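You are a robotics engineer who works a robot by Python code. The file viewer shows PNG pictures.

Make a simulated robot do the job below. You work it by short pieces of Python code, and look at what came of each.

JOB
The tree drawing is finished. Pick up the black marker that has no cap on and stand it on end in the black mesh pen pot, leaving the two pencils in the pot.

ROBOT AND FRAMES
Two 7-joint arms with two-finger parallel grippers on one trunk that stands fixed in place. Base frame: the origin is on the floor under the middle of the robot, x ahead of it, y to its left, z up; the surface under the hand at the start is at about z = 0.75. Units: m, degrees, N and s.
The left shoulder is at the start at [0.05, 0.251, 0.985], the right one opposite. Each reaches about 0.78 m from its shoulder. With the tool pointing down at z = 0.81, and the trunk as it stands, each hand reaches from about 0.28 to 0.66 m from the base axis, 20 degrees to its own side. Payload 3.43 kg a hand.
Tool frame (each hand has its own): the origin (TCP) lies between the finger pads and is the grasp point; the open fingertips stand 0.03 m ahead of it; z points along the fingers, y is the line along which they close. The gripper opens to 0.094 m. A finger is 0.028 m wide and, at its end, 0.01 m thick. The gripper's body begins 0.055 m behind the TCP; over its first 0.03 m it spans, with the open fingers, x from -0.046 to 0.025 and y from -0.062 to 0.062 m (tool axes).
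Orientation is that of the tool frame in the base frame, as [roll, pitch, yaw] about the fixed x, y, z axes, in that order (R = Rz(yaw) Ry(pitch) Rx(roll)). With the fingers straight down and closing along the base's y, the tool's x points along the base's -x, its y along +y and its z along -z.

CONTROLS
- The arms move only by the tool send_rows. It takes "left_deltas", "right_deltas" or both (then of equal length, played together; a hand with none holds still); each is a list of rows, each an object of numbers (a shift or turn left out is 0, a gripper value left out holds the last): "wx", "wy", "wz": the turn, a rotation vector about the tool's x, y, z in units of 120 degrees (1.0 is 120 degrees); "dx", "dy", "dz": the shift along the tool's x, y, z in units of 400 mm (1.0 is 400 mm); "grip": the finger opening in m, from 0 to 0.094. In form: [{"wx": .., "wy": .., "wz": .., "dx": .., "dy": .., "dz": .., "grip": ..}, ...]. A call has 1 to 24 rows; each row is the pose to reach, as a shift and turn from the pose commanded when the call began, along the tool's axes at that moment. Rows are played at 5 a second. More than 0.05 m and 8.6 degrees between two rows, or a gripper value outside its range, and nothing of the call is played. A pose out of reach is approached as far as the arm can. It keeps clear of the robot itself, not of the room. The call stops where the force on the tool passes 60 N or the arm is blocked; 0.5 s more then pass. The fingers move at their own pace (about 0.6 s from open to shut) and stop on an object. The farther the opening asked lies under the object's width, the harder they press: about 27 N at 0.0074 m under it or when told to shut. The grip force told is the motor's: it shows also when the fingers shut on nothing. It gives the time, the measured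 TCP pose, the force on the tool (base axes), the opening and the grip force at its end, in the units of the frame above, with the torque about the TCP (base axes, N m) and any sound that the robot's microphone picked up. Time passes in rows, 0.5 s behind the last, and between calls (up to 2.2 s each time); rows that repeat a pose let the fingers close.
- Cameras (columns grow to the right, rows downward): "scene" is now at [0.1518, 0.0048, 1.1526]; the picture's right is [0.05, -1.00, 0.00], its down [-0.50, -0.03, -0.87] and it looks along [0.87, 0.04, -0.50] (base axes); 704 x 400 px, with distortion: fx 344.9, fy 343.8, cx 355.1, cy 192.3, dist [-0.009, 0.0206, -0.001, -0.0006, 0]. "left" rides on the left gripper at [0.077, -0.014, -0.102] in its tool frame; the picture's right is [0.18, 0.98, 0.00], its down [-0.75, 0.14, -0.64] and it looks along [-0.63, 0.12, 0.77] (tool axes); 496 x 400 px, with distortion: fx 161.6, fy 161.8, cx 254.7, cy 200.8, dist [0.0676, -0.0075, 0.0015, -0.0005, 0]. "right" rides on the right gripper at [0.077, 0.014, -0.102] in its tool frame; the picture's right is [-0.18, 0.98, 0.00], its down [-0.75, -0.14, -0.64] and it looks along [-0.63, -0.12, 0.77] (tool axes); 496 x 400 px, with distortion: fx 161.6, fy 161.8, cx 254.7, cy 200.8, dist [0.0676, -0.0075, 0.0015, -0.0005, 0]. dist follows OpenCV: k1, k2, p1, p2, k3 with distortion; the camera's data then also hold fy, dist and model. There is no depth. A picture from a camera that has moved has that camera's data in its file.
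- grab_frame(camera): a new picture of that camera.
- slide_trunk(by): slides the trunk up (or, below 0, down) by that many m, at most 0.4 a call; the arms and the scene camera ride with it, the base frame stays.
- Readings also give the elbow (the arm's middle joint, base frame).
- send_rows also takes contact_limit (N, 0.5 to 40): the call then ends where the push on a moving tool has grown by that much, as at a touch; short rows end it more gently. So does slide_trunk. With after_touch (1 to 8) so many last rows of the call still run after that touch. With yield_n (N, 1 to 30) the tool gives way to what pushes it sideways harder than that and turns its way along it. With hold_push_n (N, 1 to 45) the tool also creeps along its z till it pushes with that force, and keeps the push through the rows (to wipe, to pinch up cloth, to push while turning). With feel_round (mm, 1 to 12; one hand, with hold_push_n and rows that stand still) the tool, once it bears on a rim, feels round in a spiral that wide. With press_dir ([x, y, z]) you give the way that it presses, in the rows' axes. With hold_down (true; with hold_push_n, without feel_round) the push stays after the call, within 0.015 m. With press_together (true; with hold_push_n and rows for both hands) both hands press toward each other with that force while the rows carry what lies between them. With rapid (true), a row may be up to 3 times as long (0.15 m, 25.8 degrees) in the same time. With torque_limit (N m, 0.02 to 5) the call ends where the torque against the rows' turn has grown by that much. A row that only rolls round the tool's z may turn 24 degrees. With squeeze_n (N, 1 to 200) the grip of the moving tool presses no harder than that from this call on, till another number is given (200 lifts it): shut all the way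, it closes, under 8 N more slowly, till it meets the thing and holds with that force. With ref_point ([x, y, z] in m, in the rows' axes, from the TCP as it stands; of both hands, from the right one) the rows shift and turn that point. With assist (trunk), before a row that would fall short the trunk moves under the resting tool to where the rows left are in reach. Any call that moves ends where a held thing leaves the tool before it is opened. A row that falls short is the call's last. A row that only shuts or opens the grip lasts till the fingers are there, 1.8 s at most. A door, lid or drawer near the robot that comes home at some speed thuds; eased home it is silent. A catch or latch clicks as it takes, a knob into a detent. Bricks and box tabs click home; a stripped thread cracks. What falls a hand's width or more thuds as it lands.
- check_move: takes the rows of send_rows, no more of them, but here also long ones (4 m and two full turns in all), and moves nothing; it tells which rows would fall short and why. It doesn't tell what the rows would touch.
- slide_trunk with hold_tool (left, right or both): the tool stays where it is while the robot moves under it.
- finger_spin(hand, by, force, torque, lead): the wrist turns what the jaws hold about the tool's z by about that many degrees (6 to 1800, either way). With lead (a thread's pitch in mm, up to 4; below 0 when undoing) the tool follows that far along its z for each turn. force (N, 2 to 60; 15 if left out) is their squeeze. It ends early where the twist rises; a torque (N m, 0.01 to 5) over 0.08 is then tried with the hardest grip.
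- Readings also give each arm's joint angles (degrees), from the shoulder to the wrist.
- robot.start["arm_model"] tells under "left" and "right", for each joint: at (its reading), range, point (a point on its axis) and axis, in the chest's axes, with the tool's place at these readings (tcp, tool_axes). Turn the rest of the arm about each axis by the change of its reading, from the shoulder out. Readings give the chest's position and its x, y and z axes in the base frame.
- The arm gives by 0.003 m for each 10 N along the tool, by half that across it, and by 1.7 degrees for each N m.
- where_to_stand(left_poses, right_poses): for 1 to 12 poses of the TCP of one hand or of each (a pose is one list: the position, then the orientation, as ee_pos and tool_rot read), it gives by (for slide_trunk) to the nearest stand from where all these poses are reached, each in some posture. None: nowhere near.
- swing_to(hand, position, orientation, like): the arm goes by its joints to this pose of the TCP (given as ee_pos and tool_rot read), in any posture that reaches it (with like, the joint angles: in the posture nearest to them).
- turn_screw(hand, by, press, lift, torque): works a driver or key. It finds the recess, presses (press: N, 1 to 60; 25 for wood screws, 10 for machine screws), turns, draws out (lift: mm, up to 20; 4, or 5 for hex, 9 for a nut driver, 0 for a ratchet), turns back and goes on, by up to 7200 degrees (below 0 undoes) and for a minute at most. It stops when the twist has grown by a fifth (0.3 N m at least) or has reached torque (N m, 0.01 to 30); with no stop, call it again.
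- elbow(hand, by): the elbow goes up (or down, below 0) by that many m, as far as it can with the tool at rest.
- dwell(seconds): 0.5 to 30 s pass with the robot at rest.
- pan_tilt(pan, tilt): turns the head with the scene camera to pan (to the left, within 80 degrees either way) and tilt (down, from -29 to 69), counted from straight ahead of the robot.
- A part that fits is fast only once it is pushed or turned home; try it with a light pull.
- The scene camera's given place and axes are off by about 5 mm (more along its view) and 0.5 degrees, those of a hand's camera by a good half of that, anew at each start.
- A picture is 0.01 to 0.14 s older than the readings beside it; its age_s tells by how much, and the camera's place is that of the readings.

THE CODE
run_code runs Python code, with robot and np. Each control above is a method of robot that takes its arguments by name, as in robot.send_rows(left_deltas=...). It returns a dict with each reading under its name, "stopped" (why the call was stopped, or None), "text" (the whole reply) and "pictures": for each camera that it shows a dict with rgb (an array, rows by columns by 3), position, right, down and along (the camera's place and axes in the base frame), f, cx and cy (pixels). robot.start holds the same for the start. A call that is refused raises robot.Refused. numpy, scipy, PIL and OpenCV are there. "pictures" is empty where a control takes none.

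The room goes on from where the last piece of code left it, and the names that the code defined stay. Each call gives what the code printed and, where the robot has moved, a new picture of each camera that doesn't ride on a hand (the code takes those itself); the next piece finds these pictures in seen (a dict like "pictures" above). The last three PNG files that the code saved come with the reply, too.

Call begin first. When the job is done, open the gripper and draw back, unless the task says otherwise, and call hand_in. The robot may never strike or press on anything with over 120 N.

Request:
begin()

```text
The code runs in /workdir/runs/start0.
clock: 0.0
left_ee_pos: [0.4624, 0.3137, 0.9782]
left_tool_rot: [179.9, 0.1, -180.0]
left_wrist_force: [0.3, -0.3, 0.1]
left_moment: [0.0, 0.01, 0.0]
left_gripper_width: 0.0943
left_grip_force: 0.0
left_joint angles: [104.8, 49.3, -76.4, 86.0, -81.3, 115.2, -140.2]
left_elbow: [0.2497, 0.465, 1.0423]
right_ee_pos: [0.4798, -0.0682, 1.0567]
right_tool_rot: [-180.0, 0.0, 180.0]
right_wrist_force: [-0.9, 0.0, -0.6]
right_moment: [0.02, -0.02, -0.03]
right_gripper_width: 0.094
right_grip_force: 0.1
right_joint angles: [116.1, 7.3, -79.4, 56.3, -74.5, 115.2, -125.0]
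right_elbow: [0.3193, -0.2694, 1.1183]
trunk travel left (down, up): [-0.2, 0.232]
chest position: [0.0002, 0.0004, 0.9847]
chest axes: [[1.0, -0.0002, 0.0], [0.0002, 1.0, 0.0], [0.0, 0.0, 1.0]]
head pan, tilt: [2.9, 29.9]
at 0 s; pictures: scene
```

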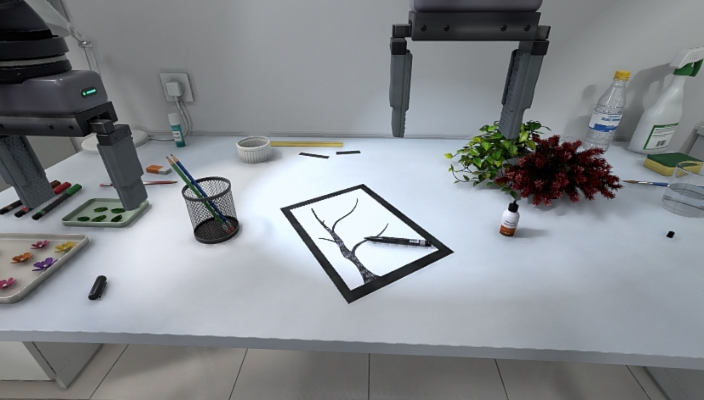

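```python
from PIL import Image
import cv2, json
print(robot.start.keys())
print({k:v for k,v in robot.start['pictures']['scene'].items() if k!='rgb'})
def save(p,name,crop=None,s=2):
    im=p['rgb'] if isinstance(p,dict) else p
    if crop: im=im[crop[1]:crop[3],crop[0]:crop[2]]
    im=cv2.resize(np.ascontiguousarray(im),None,fx=s,fy=s,interpolation=cv2.INTER_CUBIC)
    Image.fromarray(im).save(name)
r=robot.grab_frame(camera='scene'); S0=r['pictures']['scene']
save(S0,'s.png',s=2)
r=robot.grab_frame(camera='left'); L0=r['pictures']['left']; save(L0,'l.png')
r=robot.grab_frame(camera='right'); R0=r['pictures']['right']; save(R0,'r.png')
print(r['text'])
print({k:v for k,v in R0.items() if k!='rgb'})
```

```text
dict_keys(['stopped', 'text', 'clock', 'left_ee_pos', 'left_tool_rot', 'left_wrist_force', 'left_moment', 'left_gripper_width', 'left_grip_force', 'left_joint angles', 'left_elbow', 'right_ee_pos', 'right_tool_rot', 'right_wrist_force', 'right_moment', 'right_gripper_width', 'right_grip_force', 'right_joint angles', 'right_elbow', 'trunk travel left (down, up)', 'chest position', 'chest axes', 'head pan, tilt', 'pictures', 'arm_model'])
{'position': array([0.1518, 0.0048, 1.1526]), 'right': array([ 0.0505, -0.9987,  0.    ]), 'down': array([-0.4982, -0.0252, -0.8667]), 'along': array([ 0.8656,  0.0437, -0.4989]), 'f': 344.9, 'cx': 355.1, 'cy': 192.3, 'fy': 343.8, 'dist': array([-0.009 ,  0.0206, -0.001 , -0.0006,  0.    ]), 'model': 'radial', 'age_s': 0.029}
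taken
{'position': array([ 0.4022, -0.0548,  1.1581]), 'right': array([1.850e-01, 9.828e-01, 9.000e-04]), 'down': array([ 0.7537, -0.1424,  0.6417]), 'along': array([ 0.6306, -0.1181, -0.767 ]), 'f': 161.6, 'cx': 254.7, 'cy': 200.8, 'fy': 161.8, 'dist': array([ 0.0676, -0.0075,  0.0015, -0.0005,  0.    ]), 'model': 'radial', 'age_s': 0.044}
at 0 s; pictures: s.png, l.png, r.png
```

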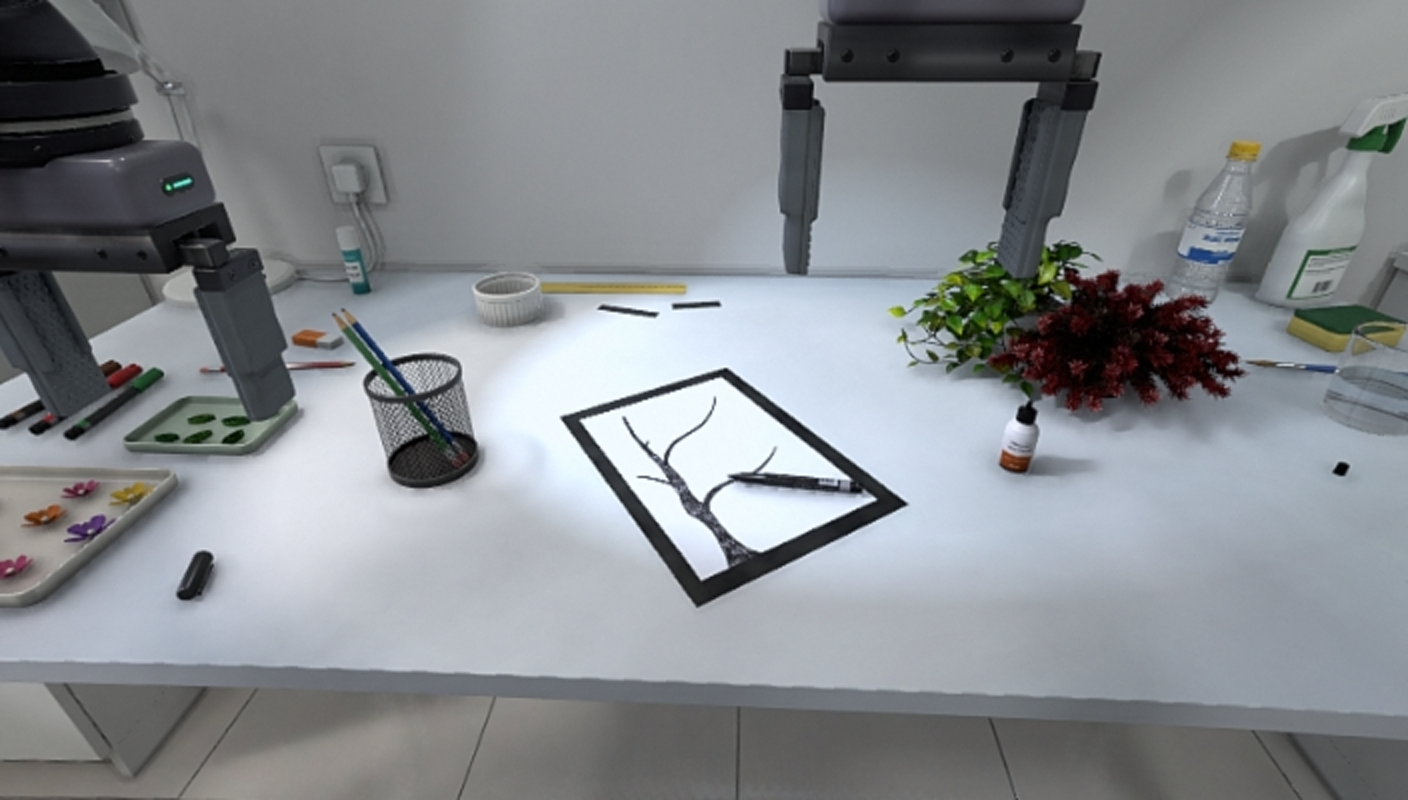

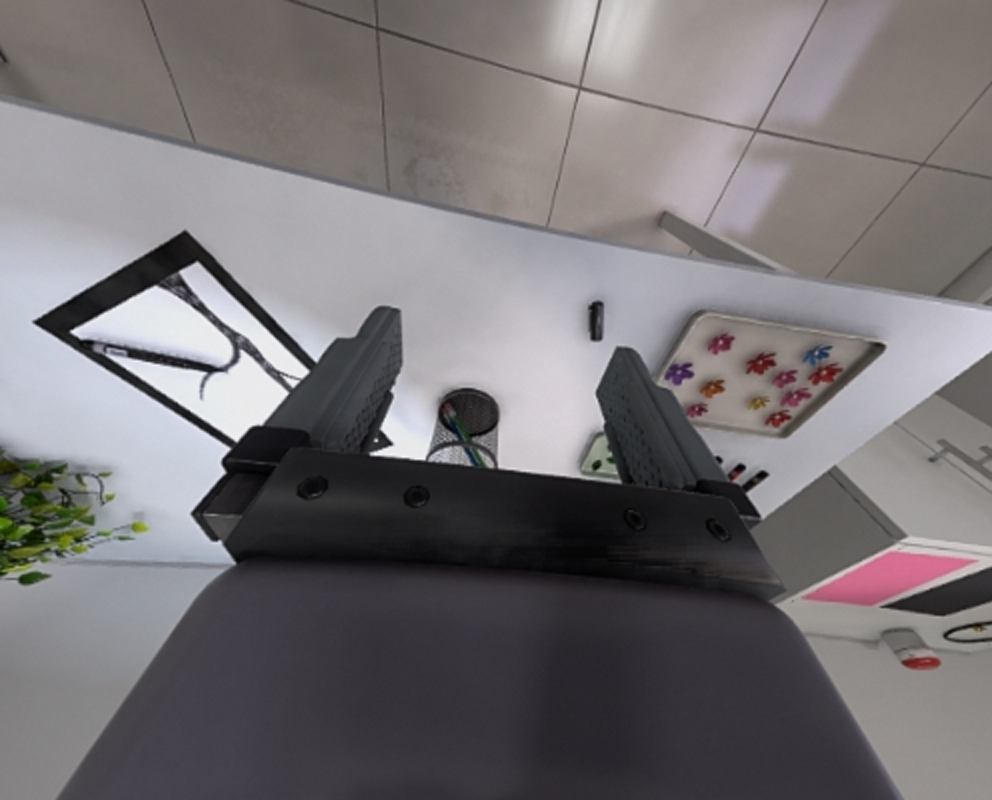

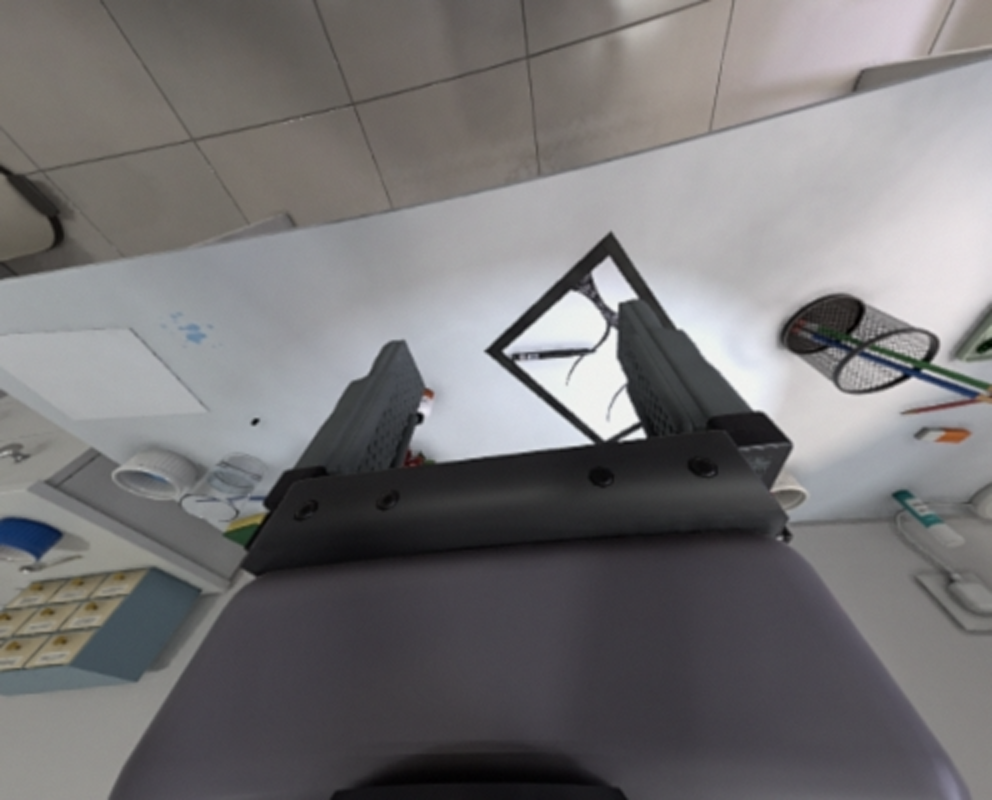

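```python
from scipy.spatial.transform import Rotation as Rot
def K(p): return np.array([[p['f'],0,p['cx']],[0,p['fy'],p['cy']],[0,0,1]])
def ray(p,u,v):
    n=cv2.undistortPoints(np.array([[[u,v]]],float),K(p),np.array(p['dist'],float))[0,0]
    d=np.array(p['right'])*n[0]+np.array(p['down'])*n[1]+np.array(p['along'])
    return np.array(p['position']),d/np.linalg.norm(d)
def onz(p,u,v,z):
    o,d=ray(p,u,v); return o+d*(z-o[2])/d[2]
def proj(p,X):
    X=np.atleast_2d(X).astype(float)-p['position']
    c=np.stack([X@p['right'],X@p['down'],X@p['along']],1)
    return cv2.projectPoints(c,np.zeros(3),np.zeros(3),K(p),np.array(p['dist'],float))[0][:,0]
def tri(*obs):
    A=np.zeros((3,3));b=np.zeros(3);rs=[]
    for p,u,v in obs:
        o,d=ray(p,u,v);M=np.eye(3)-np.outer(d,d);A+=M;b+=M@o;rs.append((o,M))
    X=np.linalg.solve(A,b)
    return X,[round(float(np.linalg.norm(M@(X-o))),4) for o,M in rs]
np.set_printoptions(precision=4,suppress=True)
print('corner near',tri((S0,697/2,606/2),(L0,186/2,230/2),(R0,611/2,232/2)))
print('corner right',tri((S0,907/2,504/2),(L0,33/2,322/2),(R0,485/2,351/2)))
print('marker tip',onz(S0,728/2,477/2,0.757),'end',onz(S0,862/2,488/2,0.757))
print('pot base',onz(S0,433/2,459/2,0.75))
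print('cap',onz(S0,196/2,575/2,0.757))
save(S0,'a.png',crop=(340,210,460,270),s=8)
save(S0,'b.png',crop=(150,140,270,260),s=7)
save(R0,'c.png',crop=(380,130,496,220),s=8)
```

```text
corner near (array([0.5123, 0.0367, 0.754 ]), [0.0039, 0.0011, 0.0034])
corner right (array([ 0.635 , -0.1391,  0.755 ]), [0.0063, 0.0014, 0.0052])
marker tip [0.666  0.0141 0.757 ] end [ 0.6557 -0.1084  0.757 ]
pot base [0.6891 0.3053 0.75  ]
cap [0.5214 0.4218 0.757 ]
at 0 s; pictures: a.png, b.png, c.png
```

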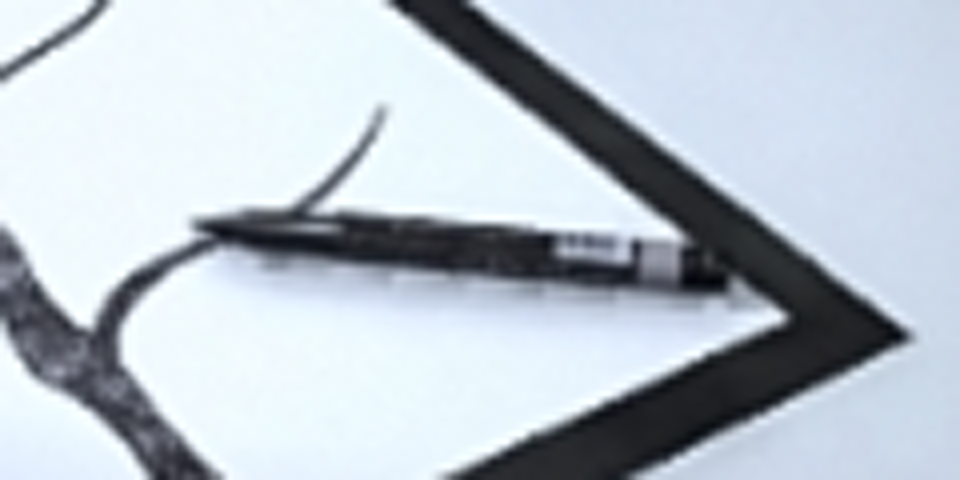

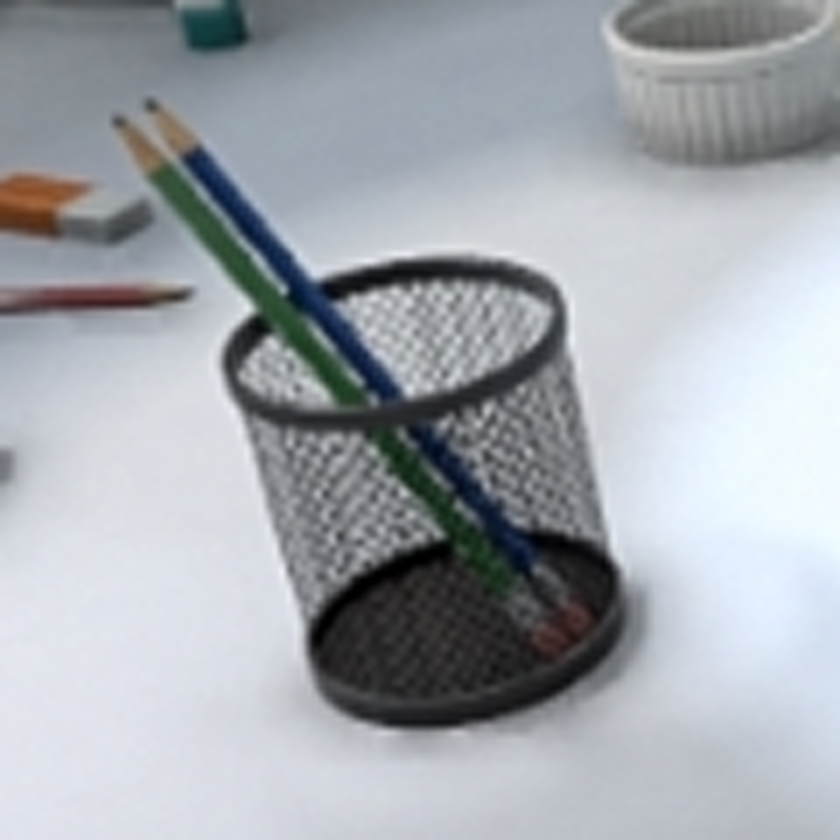

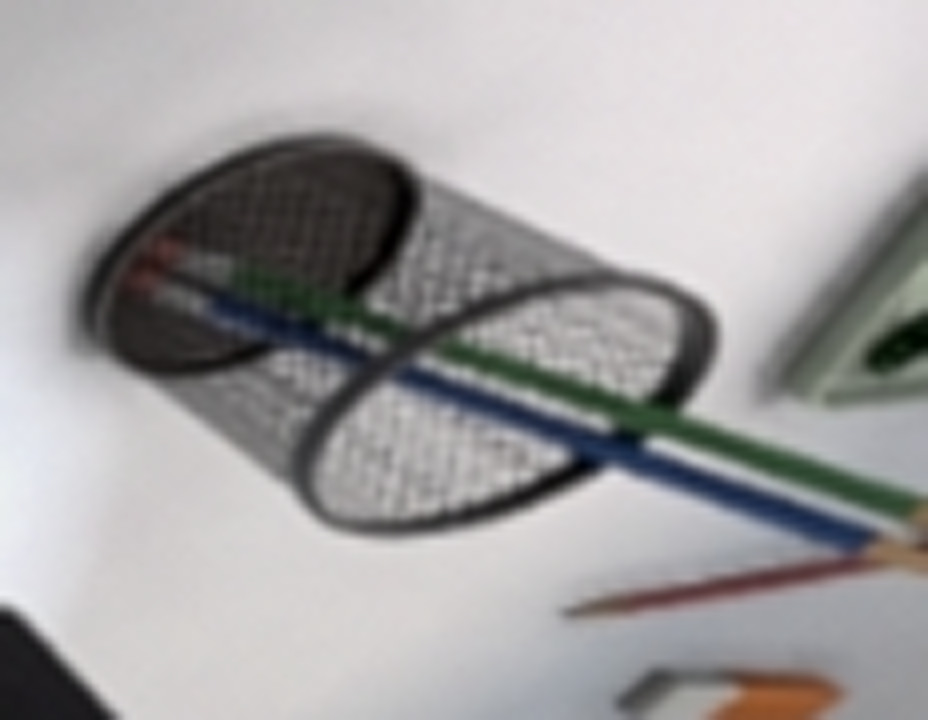

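```python
am=robot.start['arm_model']
print(json.dumps(am,default=lambda a:np.array(a).tolist()))
from scipy.optimize import least_squares
# pot rim points
rimS=[(150+x/7,140+y/7) for x,y in [(230,365),(260,325),(350,280),(450,262),(530,275),(560,310),(530,360),(450,400),(350,420),(270,410)]]
rimR=[(380+x/8,130+y/8) for x,y in [(305,475),(340,400),(450,325),(600,278),(680,295),(705,345),(660,410),(520,495),(400,527),(330,515)]]
def res(q):
    out=[]
    for p,pts in((S0,rimS),(R0,rimR)):
        for u,v in pts:
            X=onz(p,u-0.5,v-0.5,q[2]); out.append(np.hypot(X[0]-q[0],X[1]-q[1])-q[3])
    return out
s=least_squares(res,[0.69,0.3,0.85,0.04]);print(s.x,np.abs(s.fun).max())
```

```text
{"left": {"at": [104.75, 49.31, -76.4, 86.01, -81.29, 115.16, -140.16], "range": [[-66.0, 170.0], [-23.0, 147.0], [-147.0, 147.0], [2.0, 144.0], [-164.0, 164.0], [-115.0, 115.0], [-172.0, 172.0]], "point": [[0.05, 0.1867, 0.0], [0.05, 0.2511, 0.0], [0.1063, 0.3188, 0.0148], [0.2507, 0.4641, 0.0577], [0.3264, 0.4267, 0.0997], [0.4625, 0.3132, 0.183], [0.4626, 0.3132, 0.128]], "axis": [[0.0, -1.0, 0.0], [-0.2547, 0.0, 0.967], [-0.6305, -0.7582, -0.166], [0.4199, -0.1533, -0.8945], [-0.6951, 0.5794, -0.4256], [0.6404, 0.768, -0.0002], [-0.0002, 0.0005, 1.0]], "slides": [false, false, false, false, false, false, false], "tcp": [0.4626, 0.3131, -0.007], "tool_axes": [[-1.0, -0.0003, -0.0002], [-0.0003, 1.0, -0.0005], [0.0002, -0.0005, -1.0]]}, "right": {"at": [116.14, 7.26, -79.39, 56.31, -74.52, 115.16, -124.99], "range": [[-66.0, 170.0], [-23.0, 147.0], [-147.0, 147.0], [2.0, 144.0], [-164.0, 164.0], [-115.0, 115.0], [-172.0, 172.0]], "point": [[0.05, -0.1867, 0.0], [0.05, -0.2511, 0.0], [0.1295, -0.2624, 0.039], [0.3156, -0.2693, 0.1344], [0.378, -0.2139, 0.1785], [0.4797, -0.0688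, 0.2618], [0.4797, -0.0687, 0.2068]], "axis": [[0.0, -1.0, 0.0], [0.4405, 0.0, -0.8978], [0.8905, -0.1264, 0.437], [-0.4539, -0.1826, 0.8722], [0.5194, 0.7411, 0.4254], [-0.8189, 0.5739, 0.0], [0.0001, 0.0003, -1.0]], "slides": [false, false, false, false, false, false, false], "tcp": [0.4797, -0.0687, 0.0718], "tool_axes": [[-1.0, 0.0006, -0.0001], [0.0006, 1.0, 0.0003], [0.0001, 0.0003, -1.0]]}}
[0.6695 0.292  0.8559 0.0389] 0.0028214888710305364
at 0 s; pictures: none, as the robot has not moved
```

```python
print('green tip',tri((S0,150+157/7-.5,140+168/7-.5),(R0,380+915/8-.5,130+510/8-.5)))
print('blue tip',tri((S0,150+192/7-.5,140+152/7-.5),(R0,380+870/8-.5,130+548/8-.5)))
print('green foot',tri((S0,150+548/7-.5,140+640/7-.5),(R0,380+168/8-.5,130+250/8-.5)))
print('blue foot',tri((S0,150+573/7-.5,140+618/7-.5),(R0,380+140/8-.5,130+280/8-.5)))
print('marker tip',tri((S0,340+192/8-.5,210+224/8-.5),(R0,594/2-.5,350/2-.5),(L0,228/2-.5,370/2-.5)))
print('marker end',tri((S0,340+725/8-.5,210+268/8-.5),(R0,510/2-.5,357/2-.5),(L0,80/2-.5,343/2-.5)))
print('glue',tri((S0,1028/2,404/2),(R0,418/2,422/2)), onz(S0,1014/2,466/2,0.752))
def fk(hand,q,chest=np.array([0,0,0.9847])):
    m=am[hand];R=np.eye(3);t=np.zeros(3);pts=[]
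    for i in range(7):
        p=np.array(m['point'][i]);a=np.array(m['axis'][i]);a=a/np.linalg.norm(a)
        pts.append(R@p+t+chest)
        Ri=Rot.from_rotvec(a*np.radians(q[i]-m['at'][i])).as_matrix()
        t=t+R@(p-Ri@p);R=R@Ri
    return R@np.array(m['tcp'])+t+chest,R@np.array(m['tool_axes']).T,pts
for e in (2,10,15,20,25,30,40):
    q=list(am['left']['at']);q[3]=e
    _,_,pts=fk('left',q);print(e,np.linalg.norm(pts[5]-pts[1]))
def rpy(R): return Rot.from_matrix(R).as_euler('xyz',degrees=True)
def mat(e): return Rot.from_euler('xyz',e,degrees=True).as_matrix()
def graspR(m,tilt,roll):
    # m: horizontal direction in which the fingers lean forward; camera on the upper side
    m=np.array(m,float);m/=np.linalg.norm(m);up=np.array([0,0,1.]);t=np.radians(tilt)
    z=m*np.sin(t)-up*np.cos(t);x=m*np.cos(t)+up*np.sin(t);y=np.cross(z,x)
    return Rot.from_rotvec(m*np.radians(roll)).as_matrix()@np.stack([x,y,z],1)
for tilt in (40,50):
  for psi in (5,10,15,20):
    for roll in (0,10):
        m=[np.sin(np.radians(psi)),-np.cos(np.radians(psi)),0]
        R=graspR(m,tilt,roll)
        corner=np.array([0.658,-0.018,0.755]);P=corner-R@np.array([-0.012,0,0.03])
        W=P-0.19*R[:,2]
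        r=robot.where_to_stand(left_poses=[list(P)+list(rpy(R))])
        print(tilt,psi,roll,R[:,2],round(np.hypot(W[0]-.05,W[1]-.251),3),r['text'][:150])
```

```text
green tip (array([0.6868, 0.3543, 0.8922]), [0.0013, 0.0013])
blue tip (array([0.6973, 0.351 , 0.8924]), [0.0007, 0.0007])
green foot (array([0.6616, 0.2689, 0.7681]), [0.0, 0.0])
blue foot (array([0.6717, 0.2655, 0.7678]), [0.0005, 0.0005])
marker tip (array([0.6612, 0.0175, 0.7575]), [0.005, 0.0026, 0.003])
marker end (array([ 0.6457, -0.102 ,  0.7635]), [0.0038, 0.0024, 0.0018])
glue (array([ 0.6786, -0.2401,  0.8366]), [0.0065, 0.0065]) [ 0.7034 -0.2615  0.752 ]
2 0.5862108208266471
10 0.5868547268844511
15 0.5858052923386652
20 0.5836410464000992
25 0.5803661122134182
30 0.5759867290123466
40 0.563950078405581
40 5 0 [ 0.056  -0.6403 -0.766 ] 0.612 by: None
40 5 10 [ 0.1885 -0.6287 -0.7544] 0.583 by: None
40 10 0 [ 0.1116 -0.633  -0.766 ] 0.601 by: None
40 10 10 [ 0.2426 -0.6099 -0.7544] 0.573 by: None
40 15 0 [ 0.1664 -0.6209 -0.766 ] 0.591 by: None
40 15 10 [ 0.2949 -0.5865 -0.7544] 0.564 by: None
40 20 0 [ 0.2198 -0.604  -0.766 ] 0.581 by: None
40 20 10 [ 0.3448 -0.5585 -0.7544] 0.556 by: None
50 5 0 [ 0.0668 -0.7631 -0.6428] 0.604 by: None
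50 5 10 [ 0.178  -0.7534 -0.633 ] 0.579 by: None
50 10 0 [ 0.133  -0.7544 -0.6428] 0.591 by: None
50 10 10 [ 0.2429 -0.735  -0.633 ] 0.566 by: None
50 15 0 [ 0.1983 -0.7399 -0.6428] 0.578 by: None
50 15 10 [ 0.3061 -0.7111 -0.633 ] 0.554 by: -0.1
50 20 0 [ 0.262  -0.7198 -0.6428] 0.565 by: None
50 20 10 [ 0.3669 -0.6817 -0.633 ] 0.543 by: -0.1
at 0 s; pictures: scene
```

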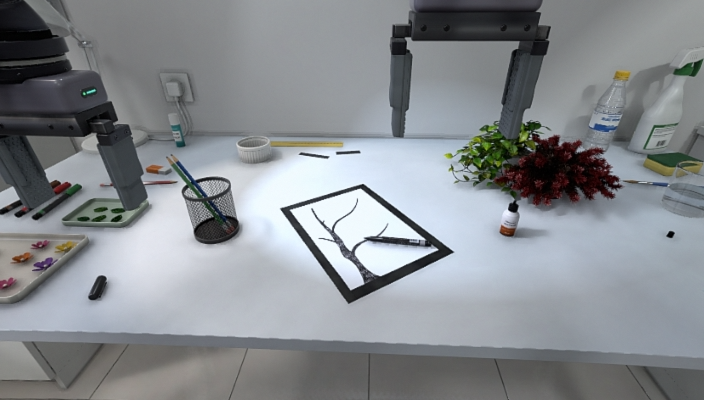

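```python
state={'r':robot.start}
def upd(r):
    if 'left_ee_pos' in r: state['r']=r
    return r
def pose(h):
    r=state['r'];return np.array(r[h+'_ee_pos'],float),mat(r[h+'_tool_rot'])
def row(p0,R0_,p,R,grip=None):
    d=R0_.T@(np.array(p)-p0)/0.4;w=Rot.from_matrix(R0_.T@R).as_rotvec()/np.radians(120)
    o=dict(dx=float(d[0]),dy=float(d[1]),dz=float(d[2]),wx=float(w[0]),wy=float(w[1]),wz=float(w[2]))
    if grip is not None:o['grip']=float(grip)
    return o
def chk(h,poses):
    p0,R0_=pose(h)
    return robot.check_move(**{h+'_deltas':[row(p0,R0_,p,R) for p,R in poses]})['text']
for tilt,psi,roll in [(50,10,0),(50,15,0),(50,20,0),(50,10,10),(45,10,10),(45,15,10)]:
    m=[np.sin(np.radians(psi)),-np.cos(np.radians(psi)),0]
    R=graspR(m,tilt,roll)
    corner=np.array([0.658,-0.018,0.755]);P=corner-R@np.array([-0.012,0,0.03]);W=P-0.19*R[:,2]
    print('L',tilt,psi,roll,round(np.hypot(W[0]-.05,W[1]-.251),3),chk('left',[(P+[-.05,.05,.1],R),(P,R)]))
for tilt,psi,roll in [(30,7,0),(30,7,-8),(30,12,-8),(40,7,0),(40,7,-5),(40,12,-5)]:
    m=[np.sin(np.radians(psi)),np.cos(np.radians(psi)),0]
    R=graspR(m,tilt,roll)
    corner=np.array([0.650,-0.07,0.755]);P=corner-R@np.array([-0.012,0,0.03]);W=P-0.19*R[:,2]
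    print('R',tilt,psi,roll,R[:,2],W,round(np.hypot(W[0]-.05,W[1]+.251),3),chk('right',[(P+[-.05,0,.1],R),(P,R)]))
```

```text
L 50 10 0 0.591 left hand would fall short: row 2 (row 2: the arm is stretched; short by 0.016 m and 0.0 degrees; no clear posture reaches the last pose from here; it does with the tool turned by [3.0, -19.0, 23.0] degrees about the base axes; with assist the robot looks for a place from which the rows are in reach)
L 50 15 0 0.578 every row is in reach
L 50 20 0 0.565 every row is in reach
L 50 10 10 0.566 every row is in reach
L 45 10 10 0.569 every row is in reach
L 45 15 10 0.559 every row is in reach
R 30 7 0 [ 0.0609  0.4963 -0.866 ] [ 0.6379 -0.1689  0.9515] 0.594 right hand would fall short: row 2 (row 2: the arm is stretched; short by 0.013 m and 0.0 degrees; no clear posture reaches the last pose from here; it does with the tool turned by [19.0, -21.0, -11.0] degrees about the base axes; with assist the robot looks for a place from which the rows are in reach)
R 30 7 -8 [ 0.1806  0.4816 -0.8576] [ 0.6107 -0.1655  0.9496] 0.567 every row is in reach
R 30 12 -8 [ 0.2218  0.464  -0.8576] [ 0.6025 -0.1617  0.9496] 0.56 every row is in reach
R 40 7 0 [ 0.0783  0.638  -0.766 ] [ 0.6339 -0.2012  0.9312] 0.586 every row is in reach
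R 40 7 -5 [ 0.1446  0.6299 -0.7631] [ 0.6186 -0.1994  0.9306] 0.571 every row is in reach
R 40 12 -5 [ 0.1989  0.6149 -0.7631] [ 0.6075 -0.1961  0.9306] 0.56 every row is in reach
at 0 s; pictures: scene
```

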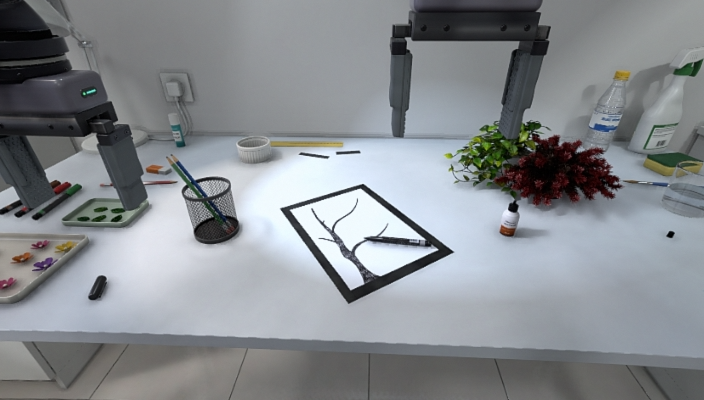

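```python
from scipy.spatial.transform import Slerp
def brief(r,h):
    print(h,'pos',np.array(r[h+'_ee_pos']),'rot',r[h+'_tool_rot'],'F',r[h+'_wrist_force'],'w',r[h+'_gripper_width'],'gf',r[h+'_grip_force'],'q',r[h+'_joint angles'],'chest',r['chest position'][2],'stopped',r['stopped'])
def plan(h,p,R,step=0.025,astep=6,grip=None,nmin=2):
    p0,Ra=pose(h);p=np.array(p,float)
    ang=np.degrees(np.linalg.norm(Rot.from_matrix(Ra.T@R).as_rotvec()))
    n=int(max(nmin,np.ceil(np.linalg.norm(p-p0)/step),np.ceil(ang/astep)))
    sl=Slerp([0,1],Rot.from_matrix([Ra,R]))
    return [(p0+(p-p0)*t,sl(t).as_matrix()) for t in np.linspace(0,1,n+1)[1:]]
def goto(h,p,R=None,step=0.025,astep=6,grip=None,nmin=2,check=True,quiet=False,**kw):
    if R is None:R=pose(h)[1]
    W=plan(h,p,R,step,astep,grip,nmin)
    for i in range(0,len(W),23):
        p0,Ra=pose(h)
        rows=[row(p0,Ra,a,b,grip) for a,b in W[i:i+23]]
        if check:
            t=robot.check_move(**{h+'_deltas':rows})['text']
            if 'every row is in reach' not in t: print('NOT MOVED:',t);return None
        r=upd(robot.send_rows(**{h+'_deltas':rows},**kw))
        if r['stopped']:break
    if not quiet:brief(r,h)
    return r
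def grab(c): return robot.grab_frame(camera=c)['pictures'][c]
m=[np.sin(np.radians(7)),np.cos(np.radians(7)),0]
Rg=graspR(m,35,-6)
corner=np.array([0.650,-0.072,0.755]);Pg=corner-Rg@np.array([-0.012,0,0.03]);print(Pg,rpy(Rg))
r=goto('right',[0.57,-0.09,0.93],Rg)
print(r['text'])
R1=grab('right');save(R1,'r.png')
```

```text
[ 0.6458 -0.0789  0.7863] [172.6884 -34.7805  87.1861]
right pos [ 0.5709 -0.0904  0.9297] rot [173.0, -34.5, 87.1] F [-0.4, 0.1, -1.0] w 0.094 gf 0.0 q [100.0, 27.7, -87.6, 69.2, -64.8, 70.1, -44.5] chest 0.9862 stopped None
clock: 3.8
left_ee_pos: [0.4624, 0.3137, 0.9782]
left_tool_rot: [179.9, 0.1, -180.0]
left_wrist_force: [0.9, 0.0, 0.0]
left_moment: [-0.01, -0.02, 0.03]
left_gripper_width: 0.0943
left_grip_force: 0.2
left_joint angles: [104.6, 49.4, -76.4, 86.2, -81.3, 115.0, -140.1]
left_elbow: [0.249, 0.4618, 1.0466]
right_ee_pos: [0.5709, -0.0904, 0.9297]
right_tool_rot: [173.0, -34.5, 87.1]
right_wrist_force: [-0.4, 0.1, -1.0]
right_moment: [0.01, 0.0, 0.0]
right_gripper_width: 0.094
right_grip_force: 0.0
right_joint angles: [100.0, 27.7, -87.6, 69.2, -64.8, 70.1, -44.5]
right_elbow: [0.3181, -0.3719, 1.0315]
right joints allow a turn about the tool's z of: [240.0, -130.0]
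trunk travel left (down, up): [-0.2, 0.232]
chest position: [0.0004, 0.0002, 0.9862]
chest axes: [[1.0, 0.0, -0.0001], [0.0, 1.0, 0.0], [0.0001, 0.0, 1.0]]
head pan, tilt: [2.9, 29.9]
at 4 s; pictures: scene, r.png
```

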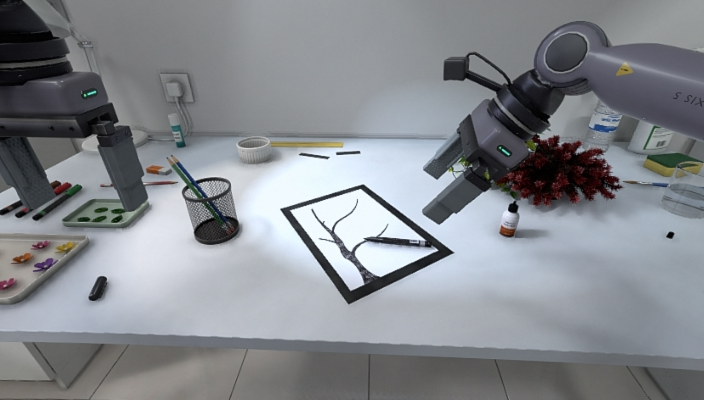

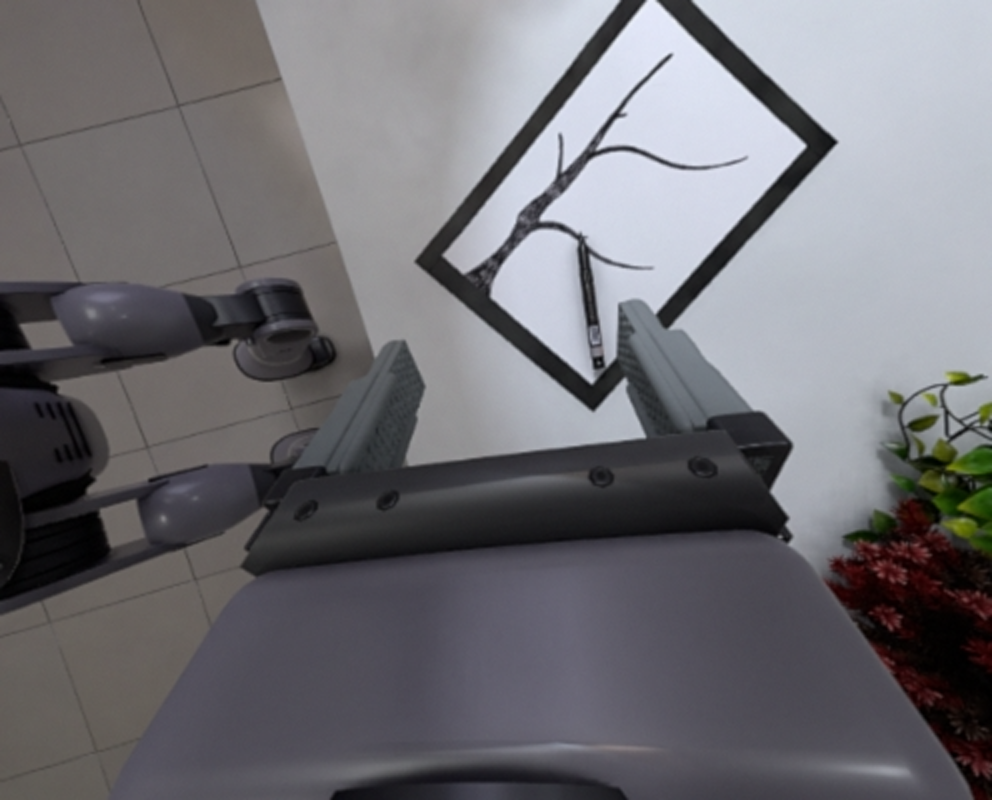

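```python
r=goto('right',[0.60,-0.06,0.84],Rg)
R2=grab('right');save(R2,'r2.png',crop=(200,40,400,240),s=5)
r=goto('right',Pg+[0,0,0.045],Rg)
R3=grab('right');save(R3,'r3.png',crop=(160,40,360,240),s=5)
S1=grab('scene');save(S1,'s.png',crop=(330,100,570,290),s=5)
```

```text
right pos [ 0.5995 -0.0599  0.8368] rot [172.4, -35.1, 87.2] F [0.7, -0.2, -0.5] w 0.094 gf 0.0 q [90.1, 20.5, -89.3, 60.4, -68.4, 61.7, -50.2] chest 0.9863 stopped None
right pos [ 0.6469 -0.0772  0.8309] rot [172.7, -34.9, 87.2] F [0.0, 0.2, -1.3] w 0.094 gf 0.1 q [89.0, 10.3, -86.3, 34.8, -65.1, 69.2, -65.5] chest 0.9862 stopped None
at 6 s; pictures: scene, r2.png, r3.png, s.png
```

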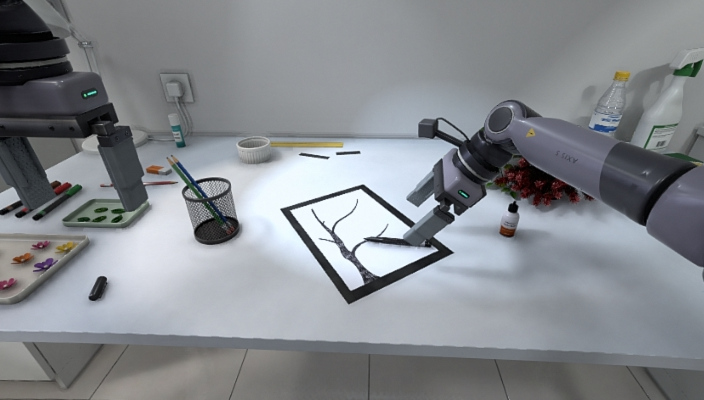

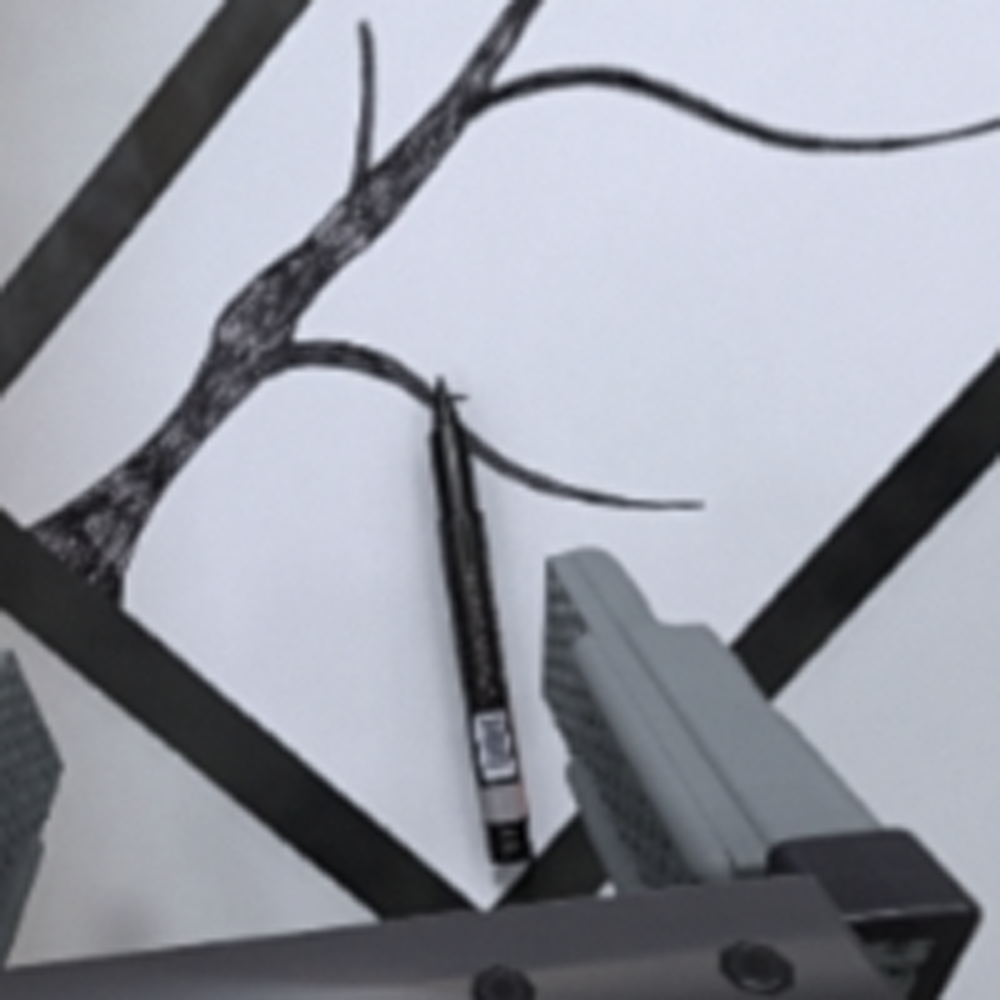

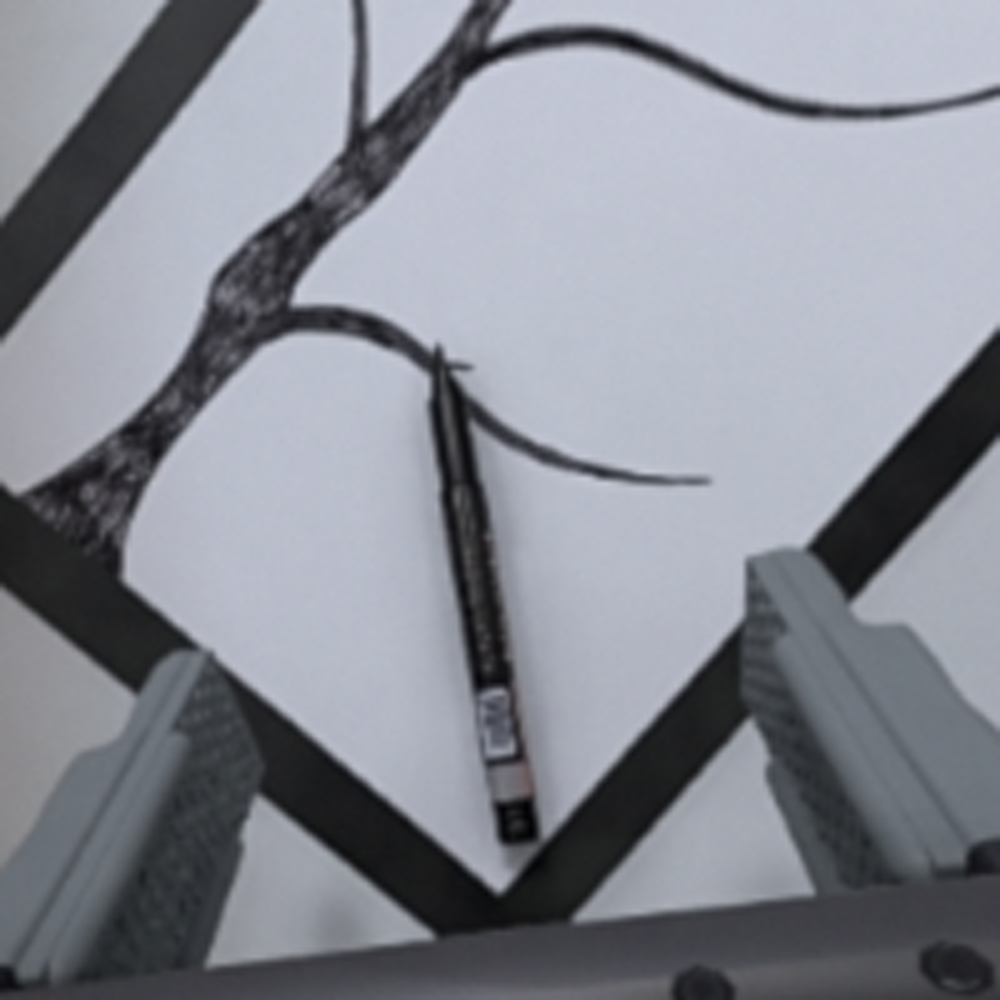

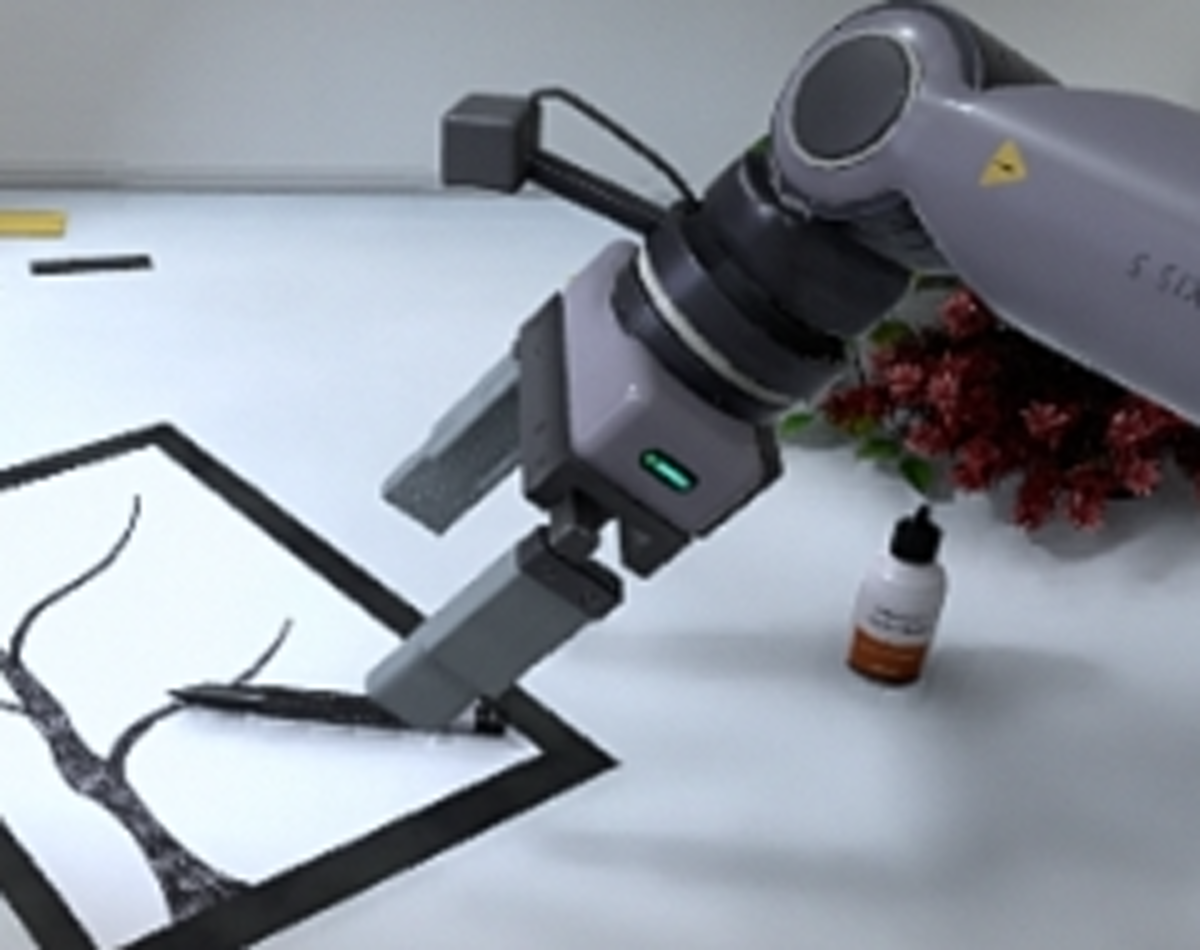

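```python
def px(x,y,crop,s): return (crop[0]+(x+.5)/s-.5,crop[1]+(y+.5)/s-.5)
c2=(200,40);c3=(160,40);cs=(330,100)
def T(a,b,c=None,d=None):
    o=[(R2,*px(*a,c2,5)),(R3,*px(*b,c3,5))]
    if c:o.append((R1,*px(*c,(0,0),2)))
    if d:o.append((S1,*px(*d,cs,5)))
    return tri(*o)
print('branch tip',T((703,505),(709,481),(653,268)))
print('inner corner',T((486,911),(499,893),(592,385)))
print('branch fork',T((293,343),(291,307),(540,222)))
print('nib',T((440,377),(437,345),(581,233)))
print('nib S',T((440,377),(437,345),(581,233),(168,693)))
print('end',T((511,863),(519,841),(600,368)))
for z in (0.755,0.758,0.761):
    for nm,(p,c,pts) in dict(R2=(R2,c2,[(440,377),(451,432),(461,517),(511,863)]),R3=(R3,c3,[(437,345),(449,400),(461,490),(519,841)])).items():
        print(z,nm,[onz(p,*px(*q,c,5),z)[:2] for q in pts])
print('dia',np.linalg.norm(onz(R3,*px(481,690,c3,5),.758)-onz(R3,*px(521,684,c3,5),.758)))
p,R=pose('right')
for y in(-.047,.047):
    for x in(-.014,.014):
        uv=proj(R3,p+R@np.array([x,y,.03]))[0];print(x,y,(uv-c3+.5)*5-.5)
```

```text
branch tip (array([ 0.7144, -0.0284,  0.7639]), [0.0012, 0.0011, 0.0019])
inner corner (array([ 0.6411, -0.1109,  0.7596]), [0.0012, 0.0011, 0.0022])
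branch fork (array([0.6311, 0.0345, 0.7641]), [0.0012, 0.0011, 0.0016])
nib (array([0.6604, 0.0146, 0.771 ]), [0.0015, 0.0008, 0.0016])
nib S (array([0.6617, 0.0168, 0.7638]), [0.0013, 0.0011, 0.0024, 0.0017])
end (array([ 0.6488, -0.098 ,  0.7699]), [0.0014, 0.0006, 0.002])
0.755 R2 [array([0.664 , 0.0213]), array([0.6634, 0.0081]), array([ 0.6608, -0.0122]), array([ 0.6511, -0.1005])]
0.755 R3 [array([0.6614, 0.0211]), array([0.6608, 0.0084]), array([ 0.6579, -0.0123]), array([ 0.6486, -0.0996])]
0.758 R2 [array([0.6631, 0.0202]), array([0.6625, 0.0072]), array([ 0.6599, -0.0129]), array([ 0.6503, -0.0998])]
0.758 R3 [array([0.6612, 0.0197]), array([0.6605, 0.0073]), array([ 0.6577, -0.0132]), array([ 0.6485, -0.0992])]
0.761 R2 [array([0.6622, 0.0191]), array([0.6616, 0.0063]), array([ 0.6591, -0.0135]), array([ 0.6496, -0.0992])]
0.761 R3 [array([0.6609, 0.0183]), array([0.6603, 0.0061]), array([ 0.6575, -0.014 ]), array([ 0.6485, -0.0988])]
dia 0.010011111563858243
-0.014 -0.047 [278.7074 765.8338]
0.014 -0.047 [226.0096 645.4291]
-0.014 0.047 [748.0747 692.9112]
0.014 0.047 [753.8788 552.5187]
at 6 s; pictures: none, as the robot has not moved
```

```python
def mv(psi):return [np.sin(np.radians(psi)),np.cos(np.radians(psi)),0]
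for tilt,psi,roll in [(38,8,-3),(38,8,-4),(35,8,-4),(40,8,-3)]:
    R=graspR(mv(psi),tilt,roll);corner=np.array([0.6533,-0.074,0.756]);P=corner-R@np.array([-0.014,0,0.03]);W=P-0.19*R[:,2]
    print(tilt,psi,roll,W,np.linalg.norm(W-[.05,-.251,.986]),chk('right',[(P+[0,0,.02],R),(P,R)]))
Rg=graspR(mv(8),38,-4);Pg=corner-Rg@np.array([-0.014,0,0.03])
r=goto('right',Pg+[0,0,0.022],Rg,grip=0.026,step=0.006,nmin=5)
upd(robot.dwell(seconds=0.5));brief(state['r'],'right');print(Pg)
R4=grab('right');save(R4,'r3.png',crop=(160,40,360,240),s=5)
S1=grab('scene');save(S1,'s.png',crop=(330,100,570,290),s=5)
```

```text
38 8 -3 [ 0.6266 -0.1959  0.9377] 0.5811903864551167 every row is in reach
38 8 -4 [ 0.6234 -0.1954  0.9375] 0.5781346664336462 every row is in reach
35 8 -4 [ 0.6243 -0.1858  0.9438] 0.5795622038466423 every row is in reach
40 8 -3 [ 0.6259 -0.2021  0.9333] 0.5803801466144299 every row is in reach
right pos [ 0.6493 -0.0816  0.8143] rot [174.6, -37.6, 85.6] F [0.4, 0.4, 0.1] w 0.0256 gf 0.1 q [86.3, 9.2, -84.4, 30.0, -63.1, 69.4, -69.4] chest 0.9862 stopped None
right pos [ 0.6492 -0.0815  0.8147] rot [174.5, -37.6, 85.6] F [-0.3, -0.4, 0.5] w 0.0256 gf 0.0 q [86.4, 9.2, -84.4, 30.1, -63.1, 69.3, -69.4] chest 0.9862 stopped None
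[ 0.65   -0.0811  0.7882]
at 8 s; pictures: scene, r3.png, s.png
```

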